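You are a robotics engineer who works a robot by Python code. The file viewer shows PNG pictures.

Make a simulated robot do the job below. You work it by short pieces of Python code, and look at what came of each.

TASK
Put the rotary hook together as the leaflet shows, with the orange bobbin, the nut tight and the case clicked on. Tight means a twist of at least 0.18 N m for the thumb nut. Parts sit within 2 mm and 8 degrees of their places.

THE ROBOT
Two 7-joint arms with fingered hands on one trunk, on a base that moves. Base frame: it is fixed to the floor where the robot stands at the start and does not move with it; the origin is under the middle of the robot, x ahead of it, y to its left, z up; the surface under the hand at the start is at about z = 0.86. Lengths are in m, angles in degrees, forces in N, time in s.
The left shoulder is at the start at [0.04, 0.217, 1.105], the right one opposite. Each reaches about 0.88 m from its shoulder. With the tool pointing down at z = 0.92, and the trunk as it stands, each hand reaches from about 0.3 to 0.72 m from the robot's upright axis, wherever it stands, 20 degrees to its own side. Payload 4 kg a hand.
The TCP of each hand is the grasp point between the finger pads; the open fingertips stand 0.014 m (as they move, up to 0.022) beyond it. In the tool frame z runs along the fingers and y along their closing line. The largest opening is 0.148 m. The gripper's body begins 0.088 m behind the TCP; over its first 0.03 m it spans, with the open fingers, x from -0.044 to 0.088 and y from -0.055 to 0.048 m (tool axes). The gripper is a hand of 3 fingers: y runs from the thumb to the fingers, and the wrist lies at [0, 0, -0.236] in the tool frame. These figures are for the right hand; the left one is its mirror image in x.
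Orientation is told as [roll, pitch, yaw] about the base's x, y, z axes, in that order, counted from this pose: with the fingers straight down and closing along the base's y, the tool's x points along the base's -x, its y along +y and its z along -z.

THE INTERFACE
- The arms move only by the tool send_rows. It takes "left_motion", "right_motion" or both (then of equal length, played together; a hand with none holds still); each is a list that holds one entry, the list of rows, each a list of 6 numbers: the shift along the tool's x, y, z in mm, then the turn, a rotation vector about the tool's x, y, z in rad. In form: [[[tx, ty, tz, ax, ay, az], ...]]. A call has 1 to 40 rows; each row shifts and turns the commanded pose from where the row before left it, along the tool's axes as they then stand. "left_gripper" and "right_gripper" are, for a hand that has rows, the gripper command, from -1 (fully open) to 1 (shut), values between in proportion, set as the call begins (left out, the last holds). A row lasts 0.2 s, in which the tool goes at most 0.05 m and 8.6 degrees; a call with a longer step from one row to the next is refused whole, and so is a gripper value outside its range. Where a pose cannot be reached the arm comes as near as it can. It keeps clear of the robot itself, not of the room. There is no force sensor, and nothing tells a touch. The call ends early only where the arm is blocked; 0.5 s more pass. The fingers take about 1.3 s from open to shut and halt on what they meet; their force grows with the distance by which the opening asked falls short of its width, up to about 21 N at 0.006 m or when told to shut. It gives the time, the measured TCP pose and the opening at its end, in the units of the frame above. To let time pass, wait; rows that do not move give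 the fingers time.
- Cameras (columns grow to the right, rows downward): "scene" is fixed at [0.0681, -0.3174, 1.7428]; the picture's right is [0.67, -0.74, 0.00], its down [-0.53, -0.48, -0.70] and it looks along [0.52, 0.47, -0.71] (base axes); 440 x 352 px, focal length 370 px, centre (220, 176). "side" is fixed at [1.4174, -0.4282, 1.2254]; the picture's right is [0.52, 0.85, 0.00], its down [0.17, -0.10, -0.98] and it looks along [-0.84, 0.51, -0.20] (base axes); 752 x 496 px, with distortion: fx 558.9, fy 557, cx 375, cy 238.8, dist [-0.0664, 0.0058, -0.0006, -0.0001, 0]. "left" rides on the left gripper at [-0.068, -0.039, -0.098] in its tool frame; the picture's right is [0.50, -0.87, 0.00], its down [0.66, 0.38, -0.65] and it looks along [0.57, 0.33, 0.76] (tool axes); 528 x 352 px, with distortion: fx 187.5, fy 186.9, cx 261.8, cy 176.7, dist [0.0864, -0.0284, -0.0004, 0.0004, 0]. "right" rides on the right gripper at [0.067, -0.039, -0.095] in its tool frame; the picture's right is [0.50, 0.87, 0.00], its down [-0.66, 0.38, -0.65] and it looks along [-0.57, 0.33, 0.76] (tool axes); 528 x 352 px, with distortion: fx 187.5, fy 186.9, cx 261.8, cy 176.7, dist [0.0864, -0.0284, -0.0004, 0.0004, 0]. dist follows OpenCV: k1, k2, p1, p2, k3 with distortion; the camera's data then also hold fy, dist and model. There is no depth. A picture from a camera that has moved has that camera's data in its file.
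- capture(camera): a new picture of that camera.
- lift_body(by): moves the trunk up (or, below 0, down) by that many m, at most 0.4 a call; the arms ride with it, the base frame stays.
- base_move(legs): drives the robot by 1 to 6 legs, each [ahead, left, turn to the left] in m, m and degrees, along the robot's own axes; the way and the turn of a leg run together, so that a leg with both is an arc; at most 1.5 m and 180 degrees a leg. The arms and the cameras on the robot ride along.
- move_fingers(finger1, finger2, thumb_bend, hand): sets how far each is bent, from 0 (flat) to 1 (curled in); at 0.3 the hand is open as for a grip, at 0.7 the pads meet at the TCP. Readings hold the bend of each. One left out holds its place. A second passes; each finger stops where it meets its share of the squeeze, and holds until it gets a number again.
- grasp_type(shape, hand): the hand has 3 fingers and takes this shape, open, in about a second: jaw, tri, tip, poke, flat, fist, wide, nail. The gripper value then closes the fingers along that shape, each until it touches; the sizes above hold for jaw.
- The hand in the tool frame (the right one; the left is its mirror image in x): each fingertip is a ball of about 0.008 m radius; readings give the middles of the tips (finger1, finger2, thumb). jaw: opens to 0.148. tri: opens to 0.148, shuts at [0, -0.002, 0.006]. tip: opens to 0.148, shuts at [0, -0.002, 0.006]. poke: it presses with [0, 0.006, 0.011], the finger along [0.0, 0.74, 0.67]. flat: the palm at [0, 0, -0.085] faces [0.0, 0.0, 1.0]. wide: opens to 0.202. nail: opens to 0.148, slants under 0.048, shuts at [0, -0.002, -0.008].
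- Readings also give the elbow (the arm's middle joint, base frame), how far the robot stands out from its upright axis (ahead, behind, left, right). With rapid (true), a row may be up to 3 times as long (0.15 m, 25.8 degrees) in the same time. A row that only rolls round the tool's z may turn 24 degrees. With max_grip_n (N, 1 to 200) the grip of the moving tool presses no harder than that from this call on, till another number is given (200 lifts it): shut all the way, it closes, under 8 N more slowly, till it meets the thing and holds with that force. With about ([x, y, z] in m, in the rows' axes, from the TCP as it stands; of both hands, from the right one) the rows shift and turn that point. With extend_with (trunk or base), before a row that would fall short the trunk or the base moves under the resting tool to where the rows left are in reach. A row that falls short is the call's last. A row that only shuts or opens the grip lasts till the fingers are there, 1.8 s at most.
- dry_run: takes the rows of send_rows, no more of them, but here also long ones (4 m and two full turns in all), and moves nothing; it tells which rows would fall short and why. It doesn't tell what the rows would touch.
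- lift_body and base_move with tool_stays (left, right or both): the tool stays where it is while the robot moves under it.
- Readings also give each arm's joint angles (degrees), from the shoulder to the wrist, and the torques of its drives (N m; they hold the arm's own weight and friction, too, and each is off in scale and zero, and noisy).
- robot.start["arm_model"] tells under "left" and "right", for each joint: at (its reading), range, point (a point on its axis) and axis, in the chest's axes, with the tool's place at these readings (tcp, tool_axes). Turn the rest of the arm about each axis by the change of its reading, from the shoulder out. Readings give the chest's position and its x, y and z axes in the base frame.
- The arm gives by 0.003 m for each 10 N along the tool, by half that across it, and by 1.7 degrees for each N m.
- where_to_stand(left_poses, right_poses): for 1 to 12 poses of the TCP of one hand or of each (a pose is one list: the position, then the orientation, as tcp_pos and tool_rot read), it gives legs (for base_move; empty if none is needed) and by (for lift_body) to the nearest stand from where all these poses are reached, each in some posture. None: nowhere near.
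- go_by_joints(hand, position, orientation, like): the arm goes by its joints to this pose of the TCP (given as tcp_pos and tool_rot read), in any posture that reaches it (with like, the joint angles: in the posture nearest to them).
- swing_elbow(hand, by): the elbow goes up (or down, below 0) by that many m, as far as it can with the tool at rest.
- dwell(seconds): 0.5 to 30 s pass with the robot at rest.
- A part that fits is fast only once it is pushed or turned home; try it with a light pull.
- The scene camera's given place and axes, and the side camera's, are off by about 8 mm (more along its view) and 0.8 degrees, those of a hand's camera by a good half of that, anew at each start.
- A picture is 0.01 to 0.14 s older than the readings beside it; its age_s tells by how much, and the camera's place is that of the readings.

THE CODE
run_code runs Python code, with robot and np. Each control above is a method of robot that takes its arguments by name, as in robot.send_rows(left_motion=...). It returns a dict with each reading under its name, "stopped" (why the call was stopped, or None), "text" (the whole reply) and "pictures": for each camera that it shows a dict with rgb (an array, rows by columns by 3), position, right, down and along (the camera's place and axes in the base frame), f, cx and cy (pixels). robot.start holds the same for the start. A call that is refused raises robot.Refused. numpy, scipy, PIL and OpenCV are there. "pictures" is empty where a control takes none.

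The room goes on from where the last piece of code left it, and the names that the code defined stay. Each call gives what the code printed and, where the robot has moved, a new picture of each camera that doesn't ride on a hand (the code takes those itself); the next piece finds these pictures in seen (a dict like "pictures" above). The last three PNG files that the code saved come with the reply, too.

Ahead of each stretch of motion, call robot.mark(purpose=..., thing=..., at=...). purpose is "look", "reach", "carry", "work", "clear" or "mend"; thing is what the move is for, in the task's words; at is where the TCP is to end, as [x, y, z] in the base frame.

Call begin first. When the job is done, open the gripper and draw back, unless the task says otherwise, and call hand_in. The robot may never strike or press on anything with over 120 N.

Request:
begin()

```text
The code runs in /workdir/runs/start0.
time: 0.0
left_tcp_pos: [0.4072, 0.2824, 1.1753]
left_tool_rot: [0.0, 0.1, 0.1]
left_grip_width: 0.1478
left_shape: jaw
left_bend: [0.3, 0.3, 0.3]
left_fingertips: [[-0.0713, 0.0409, 0.0066], [0.0709, 0.0405, 0.0056], [-0.0009, -0.0819, 0.0063]]
left_joint angles: [135.8, 47.9, -98.2, 95.9, -114.6, 146.2, -96.1]
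left_joint torques: [18.09, -6.92, 4.44, -3.95, 0.05, -0.01, 0.0]
left_elbow: [0.2274, 0.4699, 1.2925]
right_tcp_pos: [0.4925, -0.1684, 1.0944]
right_tool_rot: [0.0, 0.1, 0.0]
right_grip_width: 0.148
right_shape: jaw
right_bend: [0.3, 0.3, 0.3]
right_fingertips: [[0.0714, 0.041, 0.0066], [-0.0702, 0.0412, 0.0055], [-0.0004, -0.0811, 0.0062]]
right_joint angles: [115.7, 32.1, -88.0, 89.0, -117.4, 133.4, 100.9]
right_joint torques: [15.99, -1.56, 4.22, -2.21, -0.05, 0.32, 0.09]
right_elbow: [0.3341, -0.3837, 1.2465]
trunk travel left (down, up): [-0.275, 0.231]
robot x, y, heading: [0.001, -0.0034, 0.1]
stands out: [0.576, 0.276, 0.54, 0.453]
chest position: [0.0058, -0.0004, 1.1035]
chest axes: [[1.0, 0.0, -0.0043], [0.0, 1.0, -0.0005], [0.0043, 0.0005, 1.0]]
at 0 s; pictures: scene, side
```

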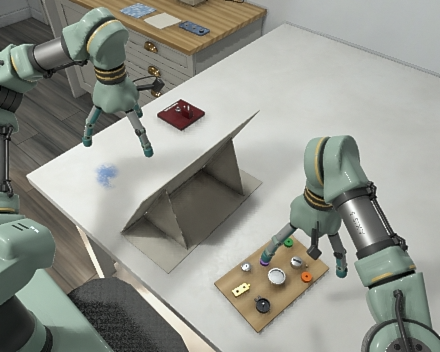

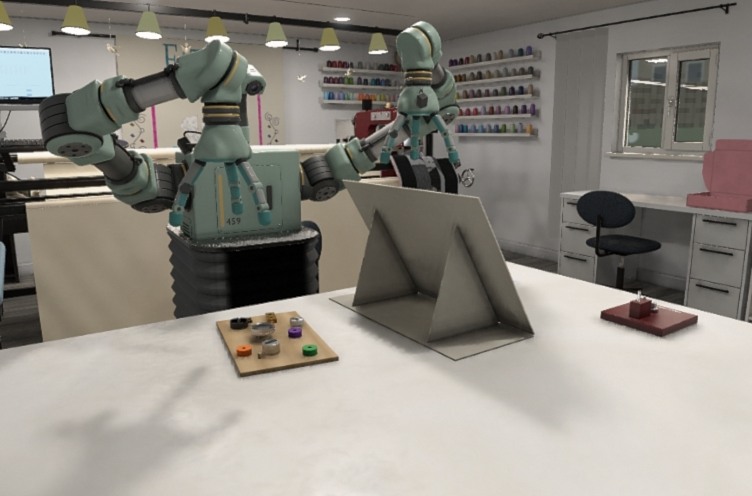

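```python
from PIL import Image
import cv2
print(robot.start.keys())
print(robot.start['arm_model'])
def save(p,name,scale=2,crop=None):
    a=p['rgb'] if isinstance(p,dict) else p
    im=Image.fromarray(np.asarray(a).astype(np.uint8))
    if crop: im=im.crop(crop)
    im=im.resize((int(im.width*scale),int(im.height*scale)),Image.LANCZOS)
    im.save(name)
def cap(c):
    r=robot.capture(camera=c)
    return r['pictures'][c]
L=cap('left');R=cap('right');S=cap('scene');D=cap('side')
for k,v in L.items():
    if k!='rgb':print(k,v)
save(L,'L.png');save(R,'R.png');save(S,'S.png',3)
```

```text
dict_keys(['stopped', 'text', 'time', 'left_tcp_pos', 'left_tool_rot', 'left_grip_width', 'left_shape', 'left_bend', 'left_fingertips', 'left_joint angles', 'left_joint torques', 'left_elbow', 'right_tcp_pos', 'right_tool_rot', 'right_grip_width', 'right_shape', 'right_bend', 'right_fingertips', 'right_joint angles', 'right_joint torques', 'right_elbow', 'trunk travel left (down, up)', 'robot x, y, heading', 'stands out', 'chest position', 'chest axes', 'pictures', 'arm_model'])
{'left': {'at': [135.76, 47.9, -98.18, 95.89, -114.61, 146.21, -96.13], 'range': [[-66.0, 170.0], [-23.0, 147.0], [-147.0, 147.0], [2.0, 144.0], [-164.0, 164.0], [-164.0, 164.0], [-172.0, 172.0]], 'point': [[0.0353, 0.1458, 0.0011], [0.0353, 0.216, 0.0011], [0.0863, 0.2973, 0.054], [0.2238, 0.4669, 0.1903], [0.2895, 0.4216, 0.2396], [0.3956, 0.2825, 0.3109], [0.396, 0.2824, 0.2559]], 'axis': [[0.0, -1.0, -0.0005], [-0.7194, -0.0004, 0.6946], [-0.4657, -0.7417, -0.4827], [0.6388, 0.0958, -0.7634], [-0.5614, 0.7365, -0.3774], [-0.0969, 0.861, 0.4993], [-0.0074, 0.0002, 1.0]], 'slides': [False, False, False, False, False, False, False], 'tcp': [0.3973, 0.2824, 0.0752], 'tool_axes': [[-1.0, -0.0009, -0.0074], [-0.0009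, 1.0, -0.0002], [0.0074, -0.0002, -1.0]]}, 'right': {'at': [115.66, 32.15, -88.04, 89.01, -117.36, 133.45, 100.95], 'range': [[-66.0, 170.0], [-23.0, 147.0], [-147.0, 147.0], [2.0, 144.0], [-164.0, 164.0], [-164.0, 164.0], [-172.0, 172.0]], 'point': [[0.0353, -0.147, 0.0009], [0.0353, -0.2171, 0.0009], [0.1188, -0.2755, 0.0414], [0.3274, -0.3861, 0.1438], [0.3924, -0.3282, 0.1787], [0.4824, -0.1701, 0.2297], [0.4828, -0.1701, 0.1747]], 'axis': [[0.0, -1.0, -0.0005], [0.4369, 0.0005, -0.8995], [0.7616, -0.5323, 0.3696], [-0.453, -0.0294, 0.891], [0.4765, 0.8367, 0.2699], [-0.1609, 0.8508, -0.5003], [0.0071, 0.0012, -1.0]], 'slides': [False, False, False, False, False, False, False], 'tcp': [0.4841, -0.1698, -0.0059], 'tool_axes': [[-1.0, 0.0, -0.0071], [0.0, 1.0, 0.0012], [0.0071, 0.0012, -1.0]]}}
position [0.4756 0.246  1.2725]
right [-0.4994 -0.8664  0.0019]
down [-0.6547  0.379   0.6541]
along [-0.5674  0.3254 -0.7564]
f 187.5
cx 261.8
cy 176.7
fy 186.9
dist [ 0.0864 -0.0284 -0.0004  0.0004  0.    ]
model radial
age_s 0.027
at 0 s; pictures: L.png, R.png, S.png
```

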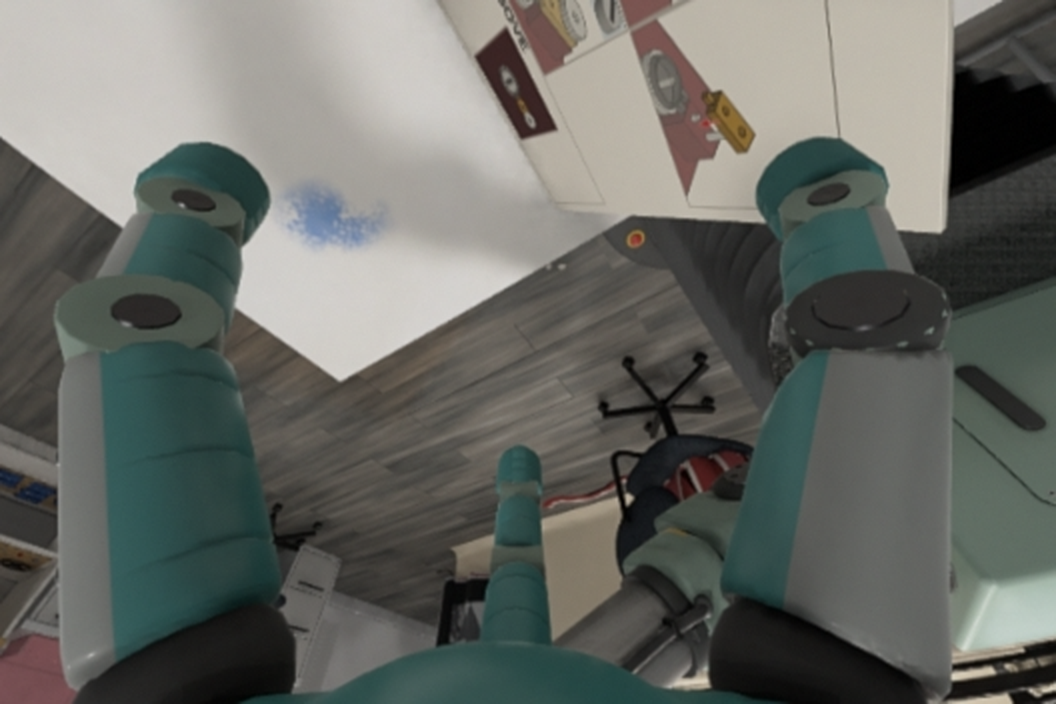

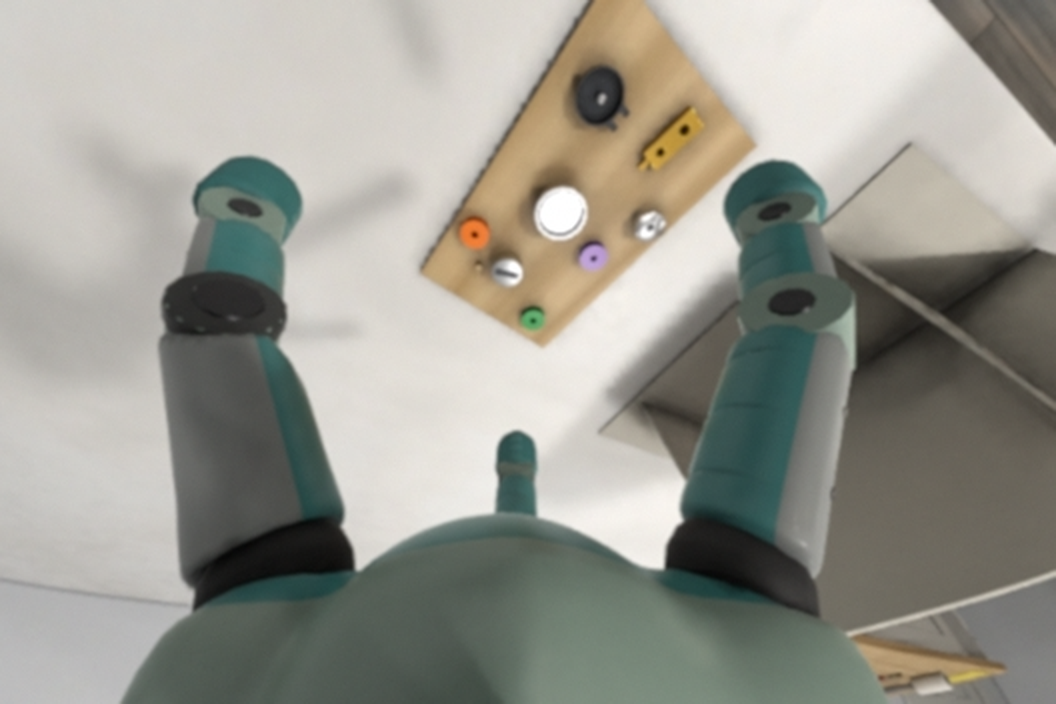

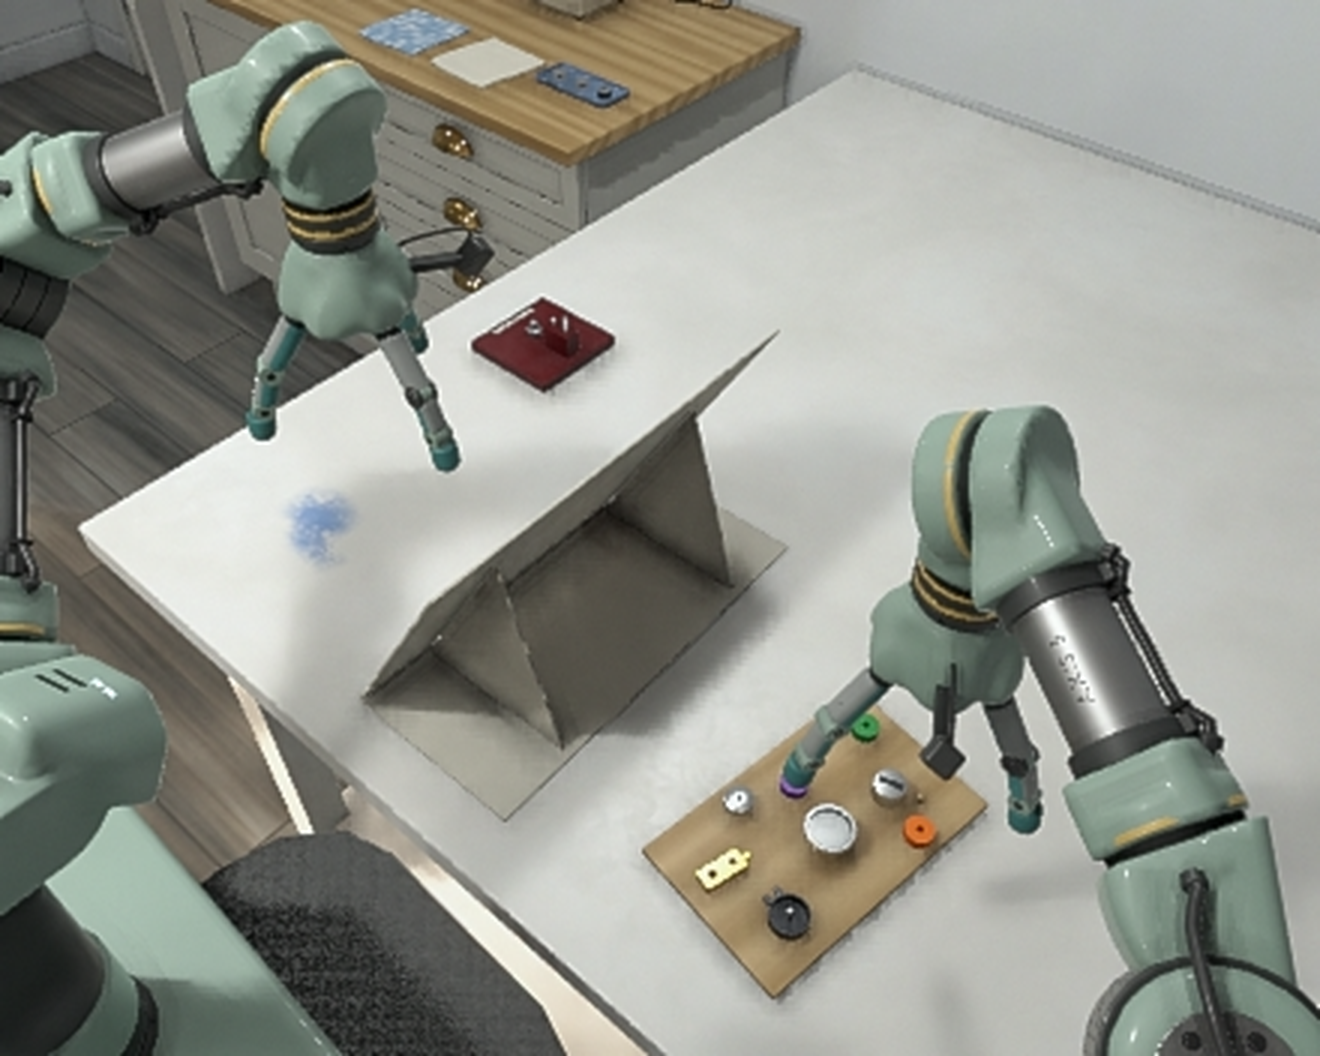

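```python
from scipy.spatial.transform import Rotation as Rot
R0=np.diag([-1.,1,-1])
def rpy2R(rpy): return Rot.from_euler('xyz',rpy,degrees=True).as_matrix()@R0
def R2rpy(R): return Rot.from_matrix(R@R0).as_euler('xyz',degrees=True)
def Kof(p): return np.array([[p['f'],0,p['cx']],[0,p.get('fy',p['f']),p['cy']],[0,0,1.]])
def Dof(p): return np.array(p.get('dist',np.zeros(5)),float)
def CR(p): return np.array([p['right'],p['down'],p['along']],float).T
def ray(p,uv):
    n=cv2.undistortPointsIter(np.array([[uv]],float),Kof(p),Dof(p),None,None,(3,100,1e-9))[0,0]
    d=CR(p)@np.array([n[0],n[1],1.]);return d/np.linalg.norm(d)
def hit(p,uv,z):
    d=ray(p,uv);o=np.array(p['position']);return o+d*(z-o[2])/d[2]
def proj(p,X):
    X=np.atleast_2d(X).astype(float);c=(X-np.array(p['position']))@CR(p)
    return cv2.projectPoints(c,np.zeros(3),np.zeros(3),Kof(p),Dof(p))[0][:,0]
def tri(obs):
    A=np.zeros((3,3));b=np.zeros(3)
    for p,uv in obs:
        d=ray(p,uv);M=np.eye(3)-np.outer(d,d);A+=M;b+=M@np.array(p['position'])
    X=np.linalg.solve(A,b)
    return X,[np.round(proj(p,X)[0]-uv,1) for p,uv in obs]
np.set_printoptions(precision=4,suppress=True,linewidth=150)
for n,uv in dict(b1=(472,345),b2=(543,299),b3=(614,341),b4=(545,385),st1=(363,699),st2=(506,820),st3=(787,546),t1=(643,851),t2=(776,995),t3=(987,803),tab=(80,527)).items():
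    print(n,hit(S,np.array(uv)/3,0.865))
print(tri([(S,(778/3,331/3)),(D,(478,197))]))
print(tri([(S,(425/3,608/3)),(D,(344,180))]))
print('orange',tri([(S,(919/3,829/3)),(D,(244,348)),(R,(474/2,234/2))]))
print('green',tri([(S,(866/3,725/3)),(D,(310,347)),(R,(532/2,319/2))]))
print('trayc',tri([(S,(987/3,803/3)),(D,(240,374)),(R,(421/2,269/2))]))
save(D,'D1.png',6,(200,290,360,390));save(D,'D2.png',8,(590,275,710,345));save(S,'S1.png',12,(150,90,215,140))
```

```text
b1 [0.7928 0.6673 0.865 ]
b2 [0.9294 0.6746 0.865 ]
b3 [0.9245 0.5339 0.865 ]
b4 [0.7984 0.5345 0.865 ]
st1 [0.3449 0.3154 0.865 ]
st2 [0.3489 0.1172 0.865 ]
st3 [0.7792 0.1353 0.865 ]
t1 [0.4076 0.0073 0.865 ]
t2 [ 0.3867 -0.1535  0.865 ]
t3 [ 0.6468 -0.1893  0.865 ]
tab [0.2787 0.736  0.865 ]
(array([0.768 , 0.1623, 1.1285]), [array([0.5, 3.9]), array([ 4.5, -5.5])])
(array([0.3411, 0.1549, 1.1184]), [array([1.1, 3.5]), array([ 2.8, -2.5])])
orange (array([ 0.5733, -0.1676,  0.8722]), [array([1.2, 3.7]), array([-1.2, -0.4]), array([3.2, 5.8])])
green (array([ 0.6293, -0.0741,  0.8721]), [array([1.1, 4.2]), array([-0.7,  0.7]), array([2.7, 5.7])])
trayc (array([ 0.64  , -0.1966,  0.8597]), [array([0.7, 4.3]), array([-1.1, -0.5]), array([2.5, 6.1])])
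at 0 s; pictures: D1.png, D2.png, S1.png
```

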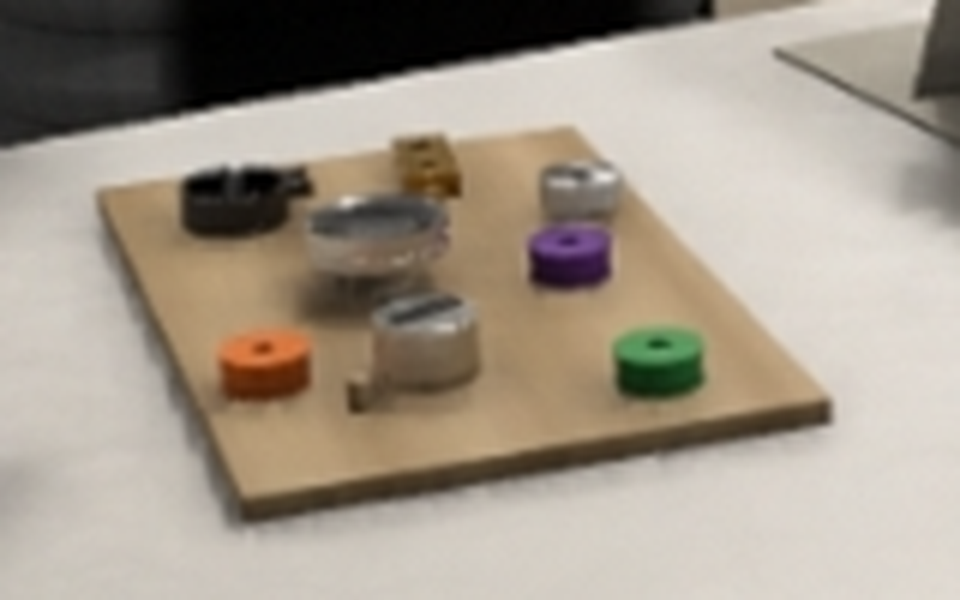

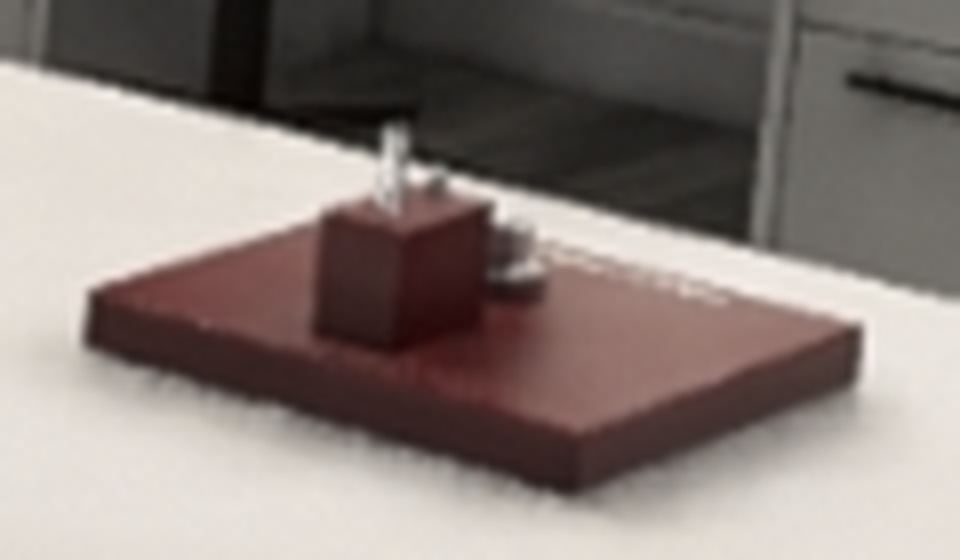

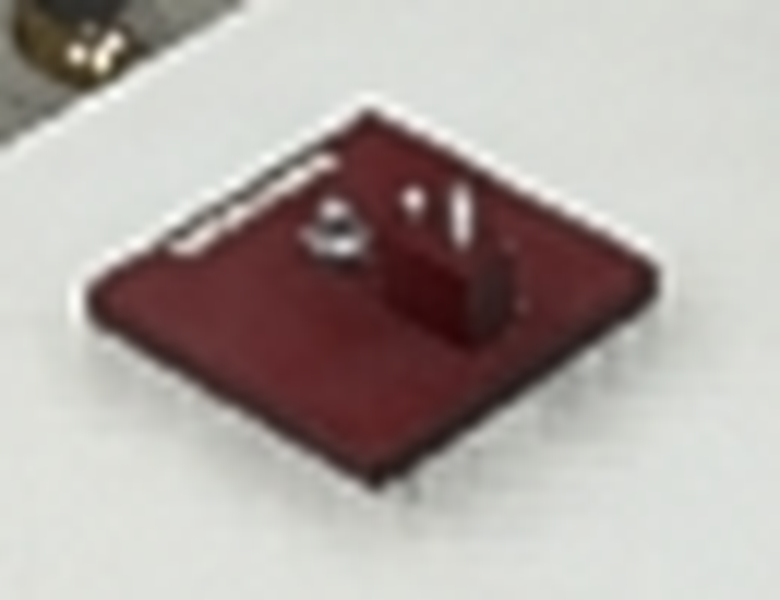

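```python
import time
state={'r':robot.start}
def pose(h,r=None):
    r=r or state['r']
    return np.array(r[h+'_tcp_pos'],float),rpy2R(r[h+'_tool_rot'])
def mkrows(p0,Ra,way,step=0.04,ang=7.5,n=None,ease=True):
    # way: list of (pos,R); rows in tool axes
    rows=[];p=p0.copy();Rc=Ra.copy()
    for (p1,R1) in way:
        p1=np.array(p1,float)
        rv=Rot.from_matrix(Rc.T@R1).as_rotvec()
        k=n or max(1,int(np.ceil(max(np.linalg.norm(p1-p)/step,np.degrees(np.linalg.norm(rv))/ang))))
        ps=p.copy();Rs=Rc.copy()
        for i in range(1,k+1):
            pn=ps+(p1-ps)*i/k;Rn=Rs@Rot.from_rotvec(rv*i/k).as_matrix()
            rows.append(list(map(float,np.r_[Rc.T@(pn-p)*1000,Rot.from_matrix(Rc.T@Rn).as_rotvec()])))
            p=pn;Rc=Rn
    return rows
def show(r,h=None):
    for hh in ([h] if h else ['left','right']):
        print(hh,r[hh+'_tcp_pos'],r[hh+'_tool_rot'],'w',r[hh+'_grip_width'],'j',r[hh+'_joint angles'],'el',r[hh+'_elbow'])
    print('t',r['time'],'stopped',r['stopped'],'base',r['robot x, y, heading'],'chest',r['chest position'])
p,Rl=pose('left')
rows=mkrows(p,Rl,[([0.56,0.43,1.07],rpy2R([0,0,120]))])
print(len(rows))
print(robot.dry_run(left_motion=[rows])['text'])
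print('cab',hit(S,(575/3,165/3),0.9),hit(S,(800/3,35/3),0.9),hit(S,(230/3,290/3),0.0),hit(S,(855/3,67/3),0.86),hit(S,(80/3,527/3),0.86),hit(S,(660/3,1050/3),0.86))
for uv in [(603,408),(628,362),(700,360),(708,403)]: print('chair',hit(L,np.array(uv)/2,0.03))
print(robot.where_to_stand(left_poses=[[0.86,0.6,0.92,0,0,0]],right_poses=[[0.5,-0.1,0.88,0,0,0]]))
print(robot.where_to_stand(left_poses=[[0.86,0.6,0.92,0,0,0]])['text'])
```

```text
16
every row is in reach
left fingertips at the last pose, as now bent (base frame): [[0.488, 0.471, 1.064], [0.559, 0.348, 1.065], [0.63, 0.471, 1.064]]
cab [1.1838 0.8636 0.9   ] [1.8233 0.9052 0.9   ] [1.2266 2.332  0.    ] [1.8562 0.7968 0.86  ] [0.2799 0.742  0.86  ] [ 0.2965 -0.1122  0.86  ]
chair [-0.9674  0.6183  0.03  ]
chair [-0.7326  0.4045  0.03  ]
chair [-0.8763  0.1317  0.03  ]
chair [-1.1802  0.1666  0.03  ]
{'stopped': None, 'text': 'legs: None\nby: None', 'legs': None, 'by': None, 'pictures': {}}
legs: [[0.45, 0.975, 0.0], [0.0, 0.0, -60.0]]
by: 0.0
at 0 s; pictures: scene, side
```

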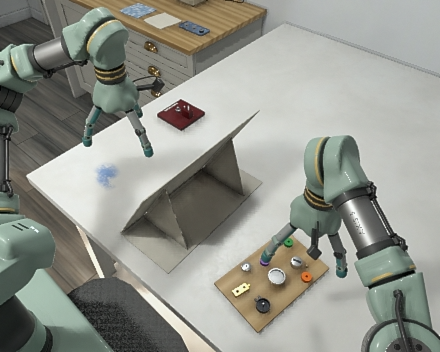

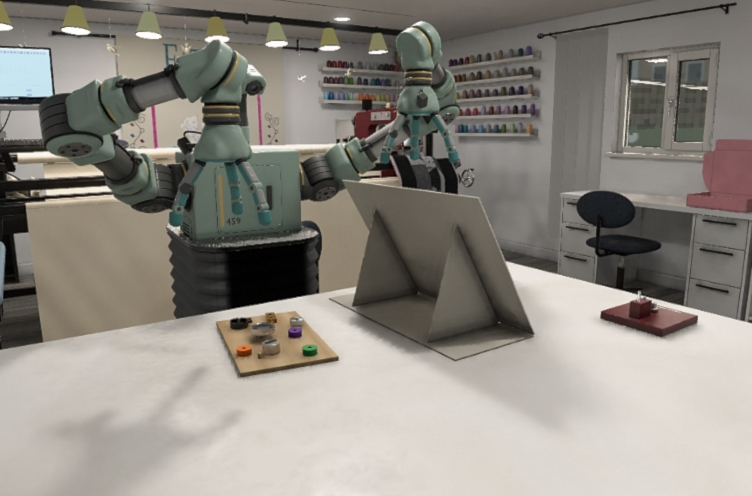

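```python
cmd={h:pose(h) for h in ['left','right']}
def go(h,way,grip=None,step=0.04,ang=7.5,n=None,pad=0,quiet=False,**kw):
    p,Rc=cmd[h]
    rows=mkrows(p,Rc,way,step,ang,n)+[[0.]*6]*pad
    a={h+'_motion':[rows]}
    if grip is not None:a[h+'_gripper']=grip
    r=robot.send_rows(**a,**kw);state['r']=r
    cmd[h]=(np.array(way[-1][0],float),way[-1][1])
    if r['stopped']: 
        print('STOPPED',r['text']);cmd[h]=pose(h)
    if not quiet: show(r,h)
    return r
robot.mark(purpose='look',thing='leaflet',at=[0.56,0.43,1.07])
r=go('left',[([0.56,0.43,1.07],rpy2R([0,0,120]))])
print(r['text']);print(r['pictures'].keys())
L1=cap('left');save(L1,'L.png',3)
```

```text
left [0.5596, 0.4305, 1.0702] [-0.1, 0.1, 119.8] w 0.1478 j [113.8, 46.1, -94.4, 58.3, -136.8, 140.3, -11.5] el [0.2906, 0.4589, 1.2154]
t 4.6 stopped None base [0.001, -0.0034, 0.1] chest [0.0063, -0.0001, 1.1035]
time: 4.6
left_tcp_pos: [0.5596, 0.4305, 1.0702]
left_tool_rot: [-0.1, 0.1, 119.8]
left_grip_width: 0.1478
left_shape: jaw
left_bend: [0.3, 0.3, 0.3]
left_fingertips: [[-0.0713, 0.0409, 0.0066], [0.0709, 0.0405, 0.0056], [-0.0009, -0.0819, 0.0063]]
left_joint angles: [113.8, 46.1, -94.4, 58.3, -136.8, 140.3, -11.5]
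left_joint torques: [25.24, -5.87, 4.11, -1.26, 0.03, 0.06, -0.08]
left_elbow: [0.2906, 0.4589, 1.2154]
right_tcp_pos: [0.4925, -0.1683, 1.0943]
right_tool_rot: [0.0, 0.1, 0.0]
right_grip_width: 0.148
right_shape: jaw
right_bend: [0.3, 0.3, 0.3]
right_fingertips: [[0.0714, 0.041, 0.0066], [-0.0702, 0.0412, 0.0055], [-0.0004, -0.0811, 0.0062]]
right_joint angles: [115.7, 32.2, -88.1, 89.1, -117.3, 133.5, 101.0]
right_joint torques: [15.8, -2.11, 4.16, -2.06, 0.02, 0.17, 0.02]
right_elbow: [0.3321, -0.385, 1.2502]
left joints allow a turn about the tool's z of: [170.0, -200.0]
trunk travel left (down, up): [-0.275, 0.231]
robot x, y, heading: [0.001, -0.0034, 0.1]
stands out: [0.643, 0.276, 0.539, 0.452]
chest position: [0.0063, -0.0001, 1.1035]
chest axes: [[1.0, 0.0, -0.0047], [0.0, 1.0, -0.0008], [0.0047, 0.0008, 1.0]]
dict_keys([])
at 5 s; pictures: scene, side, L.png
```

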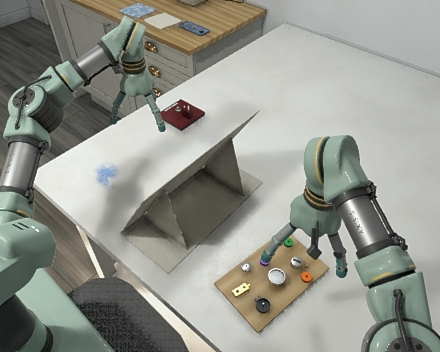

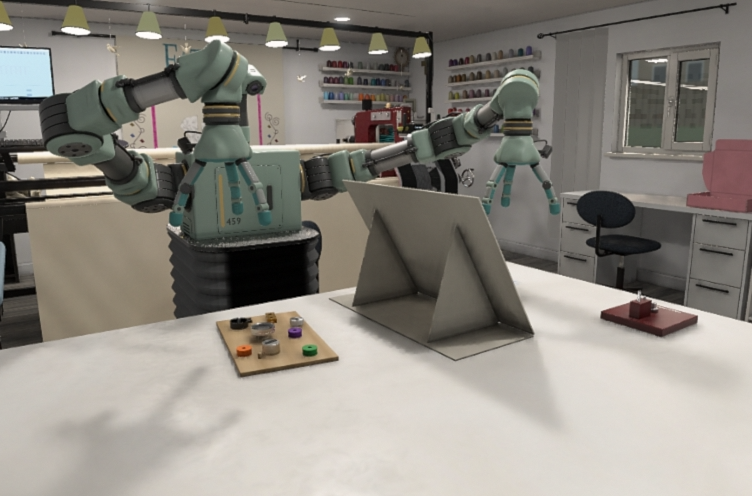

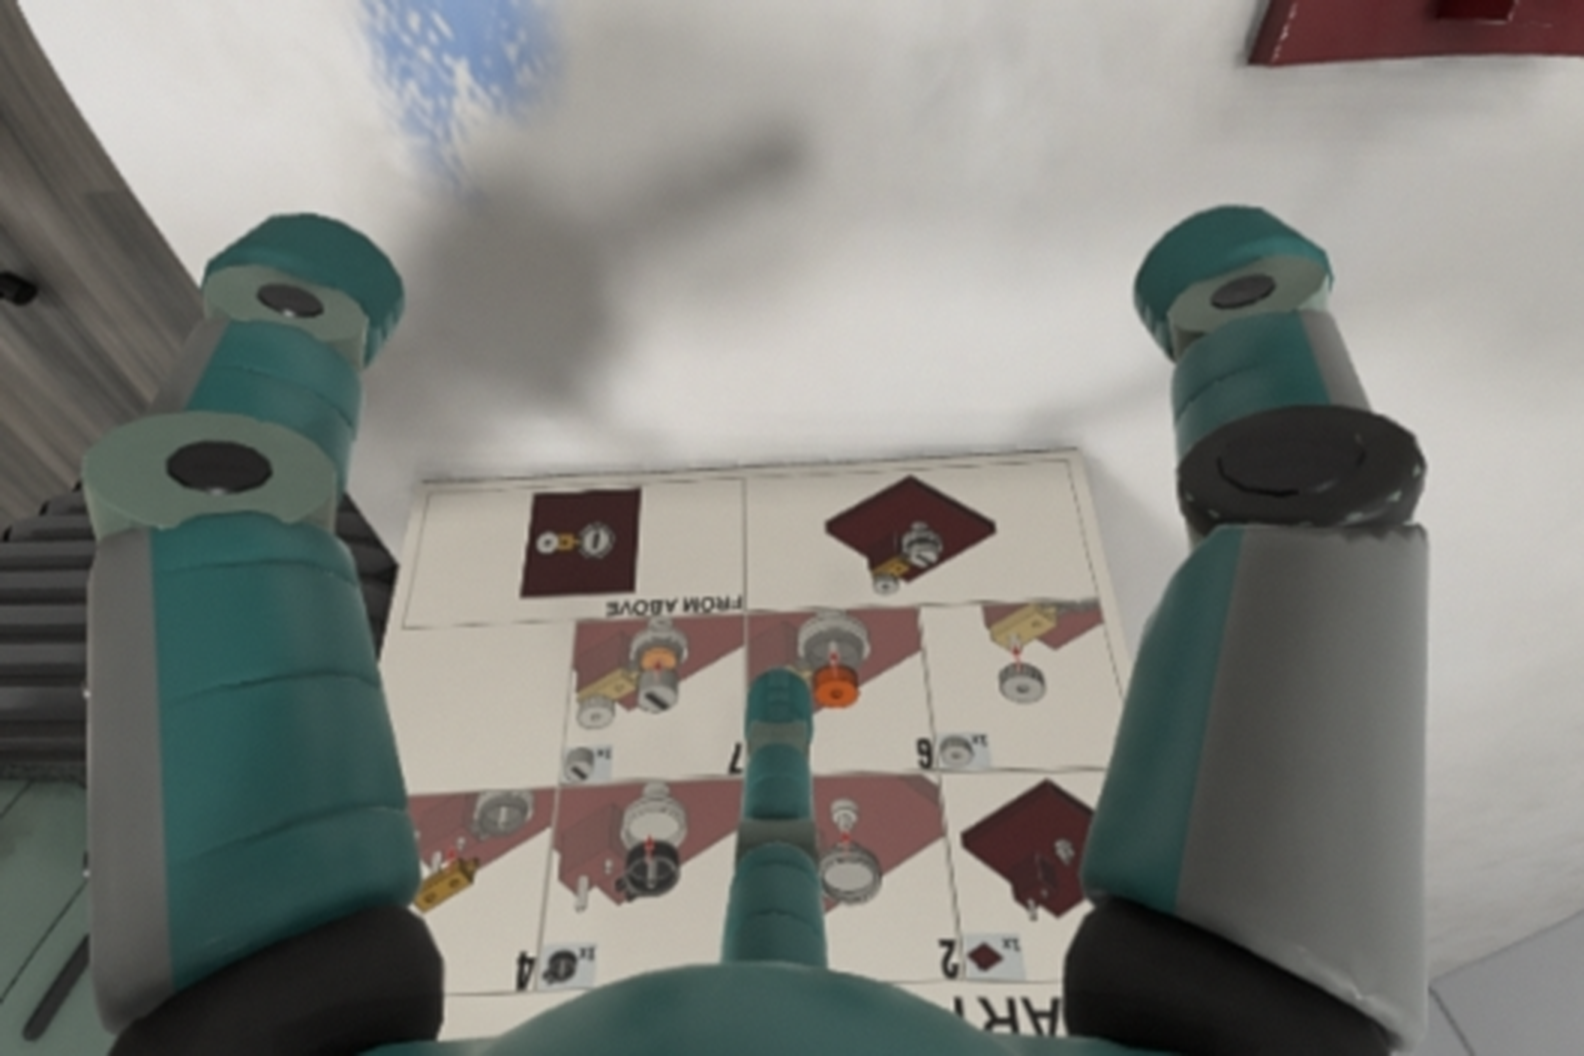

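```python
a=hit(L1,(422/3,481/3),0.862);b=hit(L1,(1078/3,449/3),0.862);print(a,b)
ex=(a-b)/np.linalg.norm(a-b)
top=np.array([0.555,0.158,1.123]);mid=(a+b)/2
ey=top-mid;ey-=ex*(ey@ex);Hh=np.linalg.norm(ey);ey/=Hh;print(Hh,ey)
LF=dict(o=b,ex=ex,ey=ey,W=np.linalg.norm(a-b),H=Hh)
def rect(p,o,ex,ey,W,H,res):
    xs=np.arange(0,W,res);ys=np.arange(H,0,-res)
    X=o+xs[None,:,None]*ex+ys[:,None,None]*ey
    uv=proj(p,X.reshape(-1,3)).reshape(len(ys),len(xs),2).astype(np.float32)
    return cv2.remap(np.asarray(p['rgb']).astype(np.uint8),uv[...,0],uv[...,1],cv2.INTER_CUBIC)
def avg(c,n=6):
    ps=[cap(c) for i in range(n)];p=dict(ps[0]);p['rgb']=np.mean([q['rgb'].astype(float) for q in ps],0).round().astype(np.uint8);return p
L1=avg('left')
save(rect(L1,b,ex,ey,LF['W'],Hh,0.0003),'L.png',1)
```

```text
[0.3241 0.2893 0.862 ] [0.7429 0.3123 0.862 ]
0.2979584739006994 [ 0.0265 -0.4817  0.876 ]
at 5 s; pictures: L.png
```

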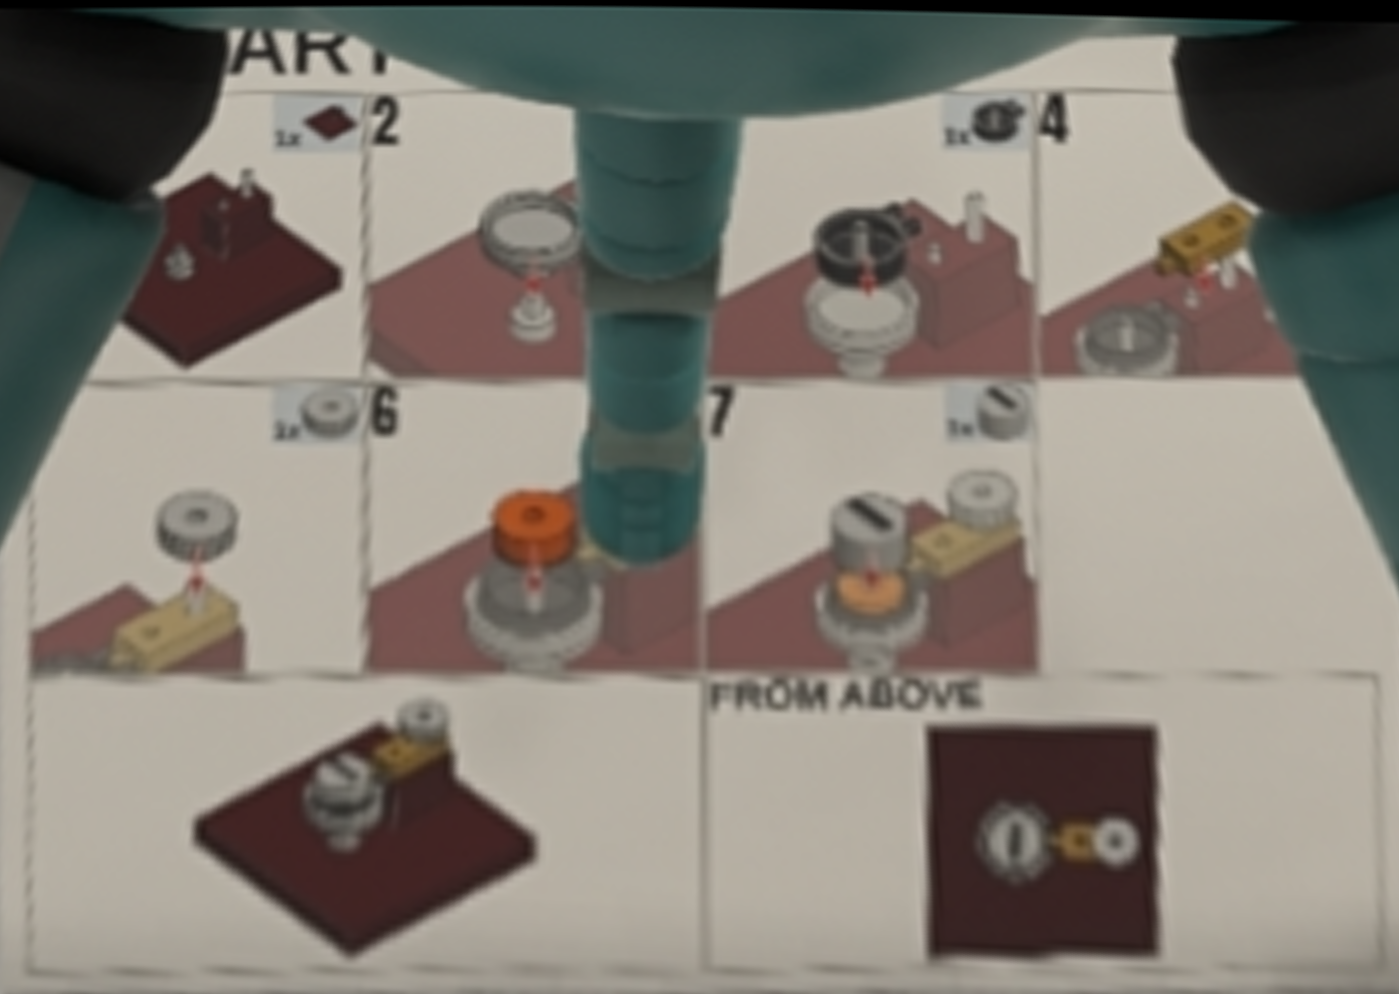

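```python
# camera in the tool frame, from readings
pl,Rl=pose('left');pr,Rr=pose('right',robot.start)
CAM={'left':(Rl.T@(np.array(L1['position'])-pl),Rl.T@CR(L1)),'right':(Rr.T@(np.array(R['position'])-pr),Rr.T@CR(R))}
print(CAM)
def vcam(h,p,Rt,base=None):
    t,Rc=CAM[h];q={k:L1[k] for k in ['f','fy','cx','cy','dist']}
    M=Rt@Rc;q.update(position=p+Rt@t,right=M[:,0],down=M[:,1],along=M[:,2]);return q
mask=np.zeros((352,528),np.uint8)
for poly in [[(200,210),(410,210),(410,330),(370,520),(450,930),(450,1056),(50,1056),(80,440)],[(1130,200),(1335,200),(1430,440),(1440,1056),(1060,1056),(1080,860),(1170,540)],[(740,660),(815,660),(830,960),(1070,1040),(470,1040),(715,960)]]:
    cv2.fillPoly(mask,[(np.array(poly)/3).astype(np.int32)],1)
free=np.pad(1-mask,1);dt=cv2.distanceTransform(free,cv2.DIST_L2,3)[1:-1,1:-1]
nrm=np.cross(ex,ey);print(nrm)
def lp(u,v):return b+ex*u*0.0003+ey*(Hh-v*0.0003)
keys=[(530,250),(870,250),(1190,260),(1260,220),(880,540),(1040,840),(700,40),(1100,40),(600,250)]
from scipy.optimize import differential_evolution
tips=np.array([[-0.071,0.041,0.006],[0.071,0.041,0.006],[0,-0.082,0.006]])
Rnow=rpy2R([0,0,120])
def cost(x,v=False):
    p=x[:3];Rt=Rot.from_rotvec(x[3:]).as_matrix()@Rnow;q=vcam('left',p,Rt);c=0
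    T=p+tips@Rt.T;cl=min(((T-b)@nrm).min(),T[:,2].min()-0.87)
    c+=max(0,0.04-cl)*300
    for i,k in enumerate(keys):
        X=lp(*k)
        if (X-q['position'])@q['along']<0.02: c+=10;continue
        uv=proj(q,[X,X+ex*0.001,X+ey*0.001]);s=np.linalg.svd(uv[1:]-uv[0],compute_uv=False)[-1]
        u,w=uv[0]
        d=dt[int(w),int(u)] if 0<=u<528 and 0<=w<352 else -min(50,max(-u,u-528,-w,w-352))
        c+=max(0,18*s-d)*0.1+(1/max(s,.1))*(1 if i<6 else .2)
        if v:print(k,uv[0],s,d)
    return c+np.linalg.norm(x[3:])*0.8
res=differential_evolution(cost,[(.35,.7),(.2,.45),(.95,1.2),(-1.5,1.5),(-1.5,1.5),(-1.6,1.6)],seed=1,maxiter=60,popsize=12)
print(res.x,cost(res.x,True))
Rt=Rot.from_rotvec(res.x[3:]).as_matrix()@Rnow;print(R2rpy(Rt),Rt)
print(robot.dry_run(left_motion=[mkrows(*cmd['left'],[(res.x[:3],Rt)])])['text'])
```

```text
{'left': (array([-0.0684, -0.0399, -0.0972]), array([[ 0.5001,  0.6558,  0.5656],
       [-0.866 ,  0.3782,  0.3272],
       [ 0.0007, -0.6534,  0.757 ]])), 'right': (array([ 0.0661, -0.0399, -0.0962]), array([[ 0.4995, -0.6551, -0.5669],
       [ 0.8663,  0.3774,  0.3273],
       [-0.0004, -0.6545,  0.756 ]]))}
[-0.048   0.8746  0.4824]
(530, 250) [304.7394  24.8136] 1.0503615373391444 23.875
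(870, 250) [239.3157 116.2696] 0.9693244315965056 99.32
(1190, 260) [183.7487 186.124 ] 0.8723054997029385 54.435
(1260, 220) [182.3184 206.7775] 0.8364499963787833 49.66
(880, 540) [158.3209  53.3463] 1.1074533366213792 28.053106
(1040, 840) [25.4647 22.0526] 1.1769718917824423 21.965
(700, 40) [315.766  115.6654] 0.9006097308012675 63.98506
(1100, 40) [247.4173 200.6618] 0.8079727786278154 19.1
(600, 250) [290.0899  45.4295] 1.031813866818149 43.930023
[ 0.4624  0.2449  1.1297 -0.5797 -0.7196 -0.5396] 7.597751426482118
[-38.3546  38.6723  72.8031] [[-0.2308 -0.8638  0.4479]
 [-0.7458 -0.1386 -0.6516]
 [ 0.6249 -0.4845 -0.6122]]
every row is in reach
left fingertips at the last pose, as now bent (base frame): [[0.445, 0.289, 1.062], [0.412, 0.183, 1.151], [0.535, 0.253, 1.167]]
at 5 s; pictures: scene, side
```

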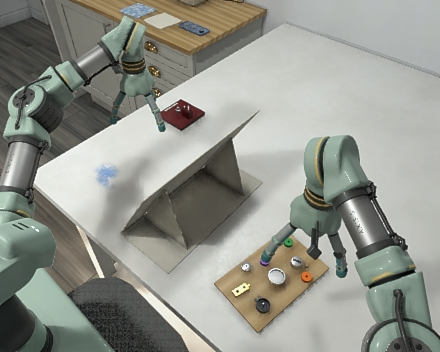

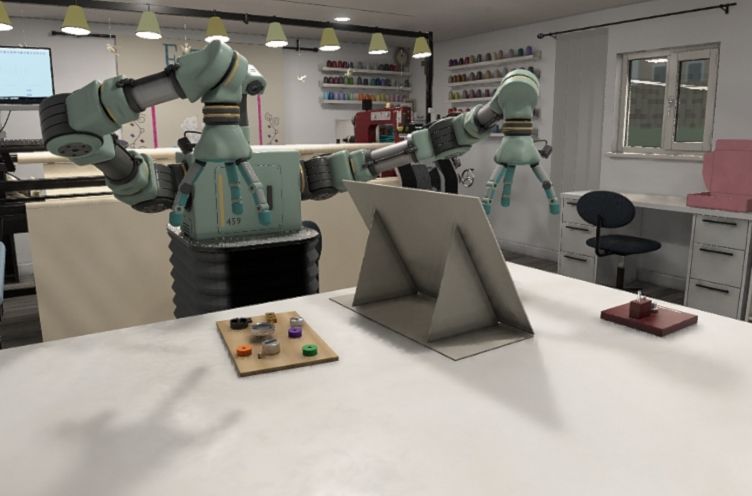

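```python
tp=res.x[:3].copy()
rv=Rot.from_matrix(Rnow.T@Rt).as_rotvec()
print([round(float((((cmd['left'][0]*(1-s)+tp*s)+tips@(Rnow@Rot.from_rotvec(rv*s).as_matrix()).T-b)@nrm).min()),3) for s in np.linspace(0,1,6)])
robot.mark(purpose='look',thing='leaflet',at=list(map(float,tp)))
r=go('left',[(tp,Rt)],step=0.03)
L2=avg('left');save(L2,'L.png',3)
save(rect(L2,b,ex,ey,LF['W'],Hh,0.00025),'L2.png',1)
```

```text
[0.137, 0.117, 0.097, 0.078, 0.06, 0.041]
left [0.4601, 0.2446, 1.1303] [-38.6, 39.1, 72.4] w 0.1478 j [81.6, 68.9, -42.6, 115.8, -95.4, 88.0, 22.5] el [0.1926, 0.5506, 1.1082]
t 6.9 stopped None base [0.001, -0.0034, 0.1] chest [0.0043, 0.001, 1.1035]
at 7 s; pictures: scene, side, L.png, L2.png
```

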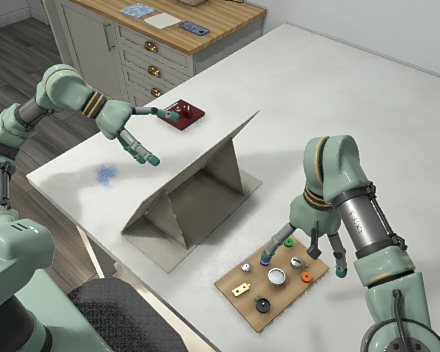

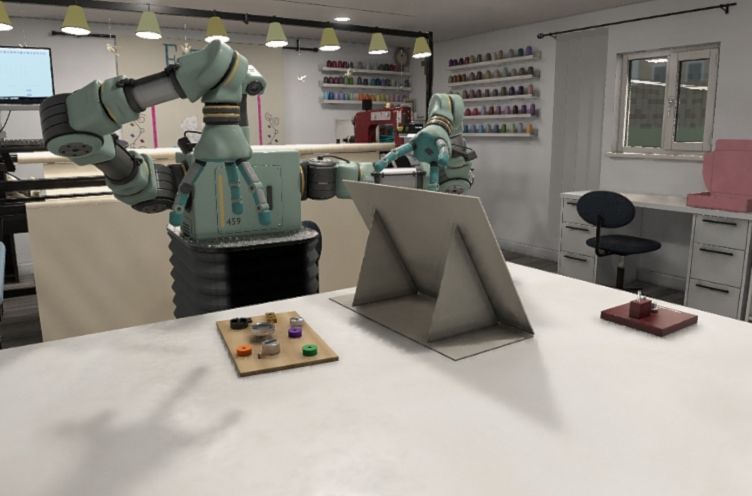

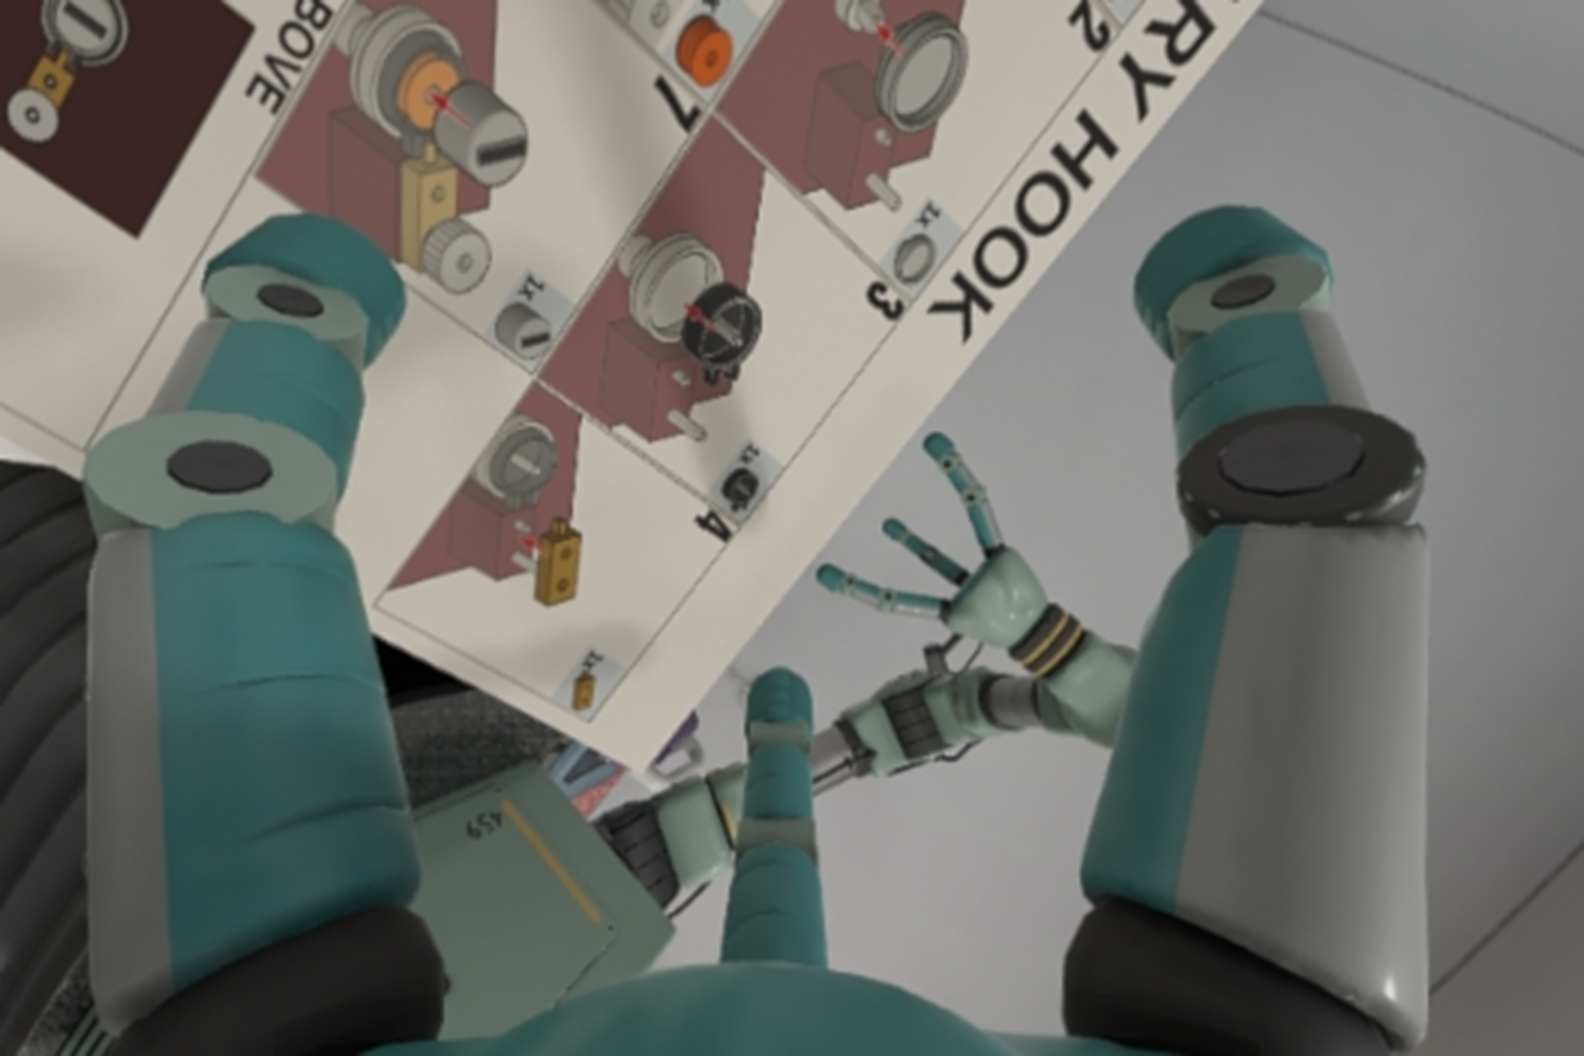

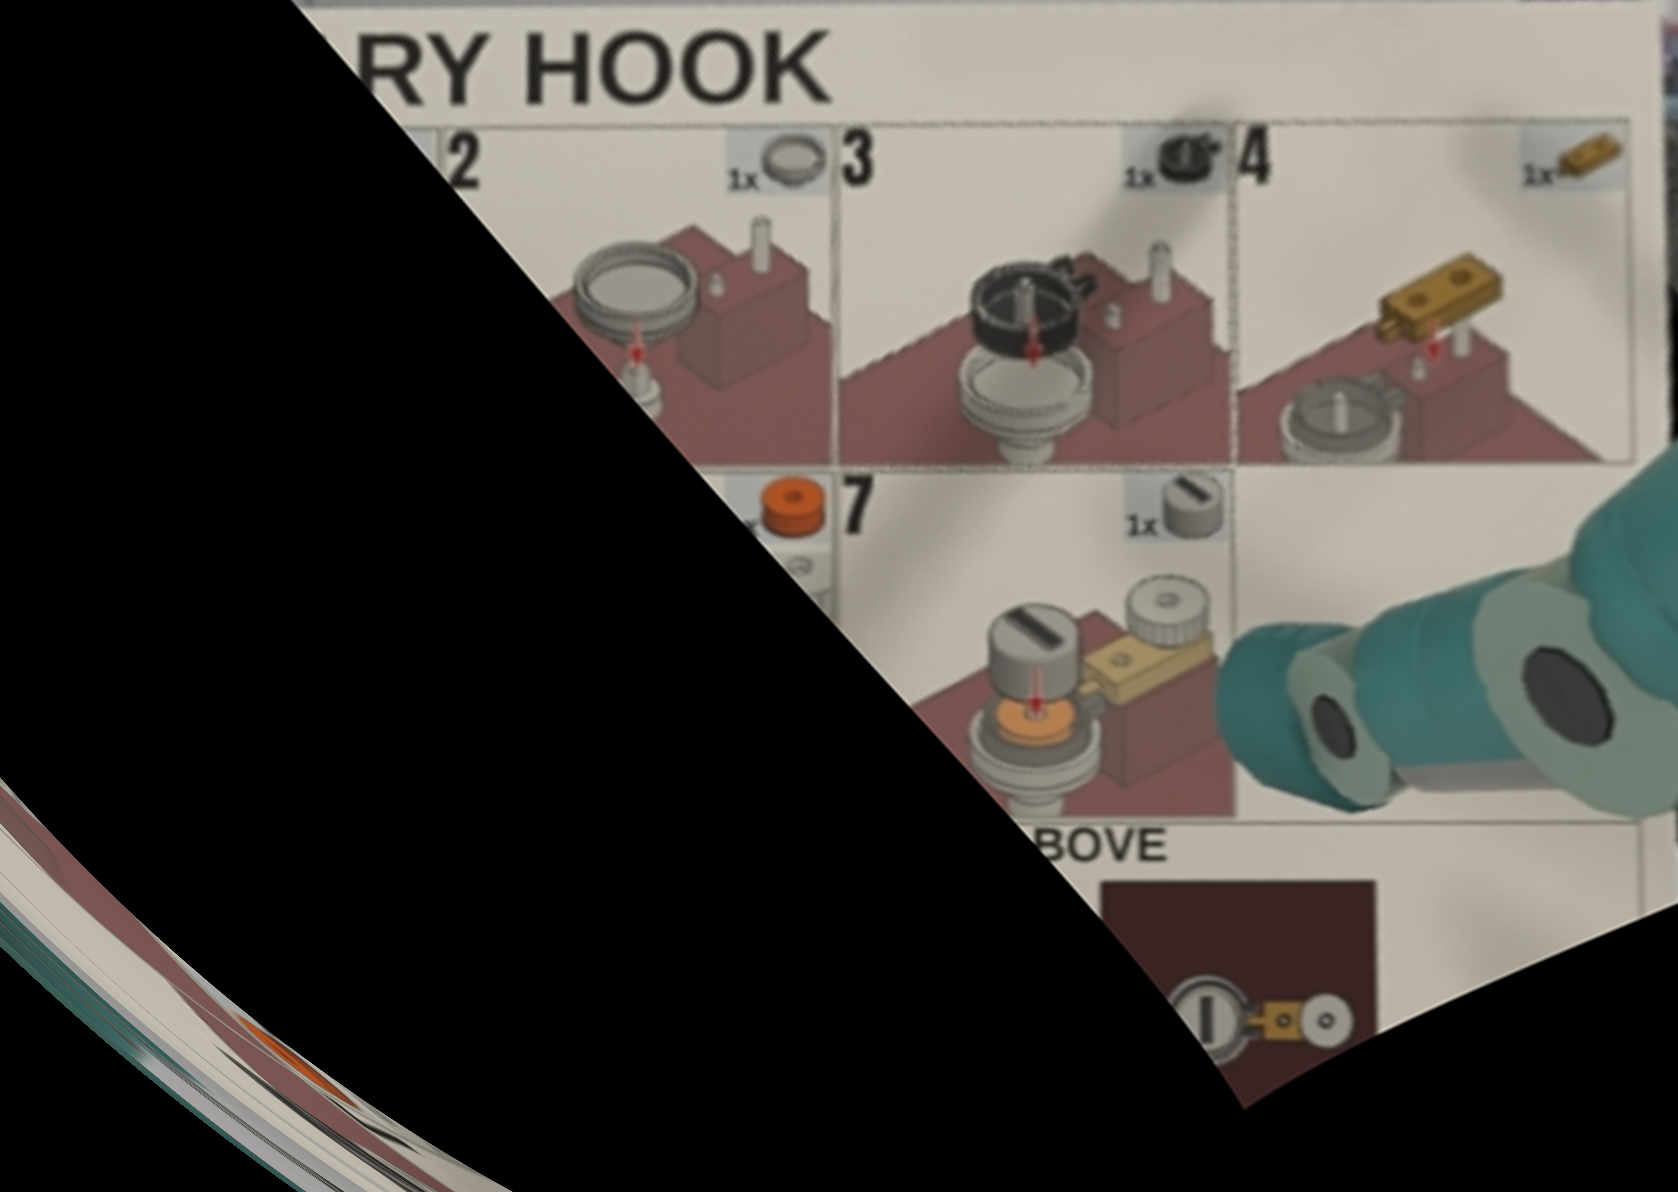

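```python
def lpr(u,v,res=0.00025):return b+ex*u*res+ey*(Hh-v*res)
A=rect(L2,lpr(540,480),ex,ey,0.26,0.075,0.00014);B=rect(L2,lpr(900,1100),ex,ey,0.13,0.14,0.00014)
save(A,'A.png',1);save(B,'B.png',1)
R1=avg('right');save(R1,'R.png',7,(200,20,390,180))
```

```text
at 7 s; pictures: A.png, B.png, R.png
```

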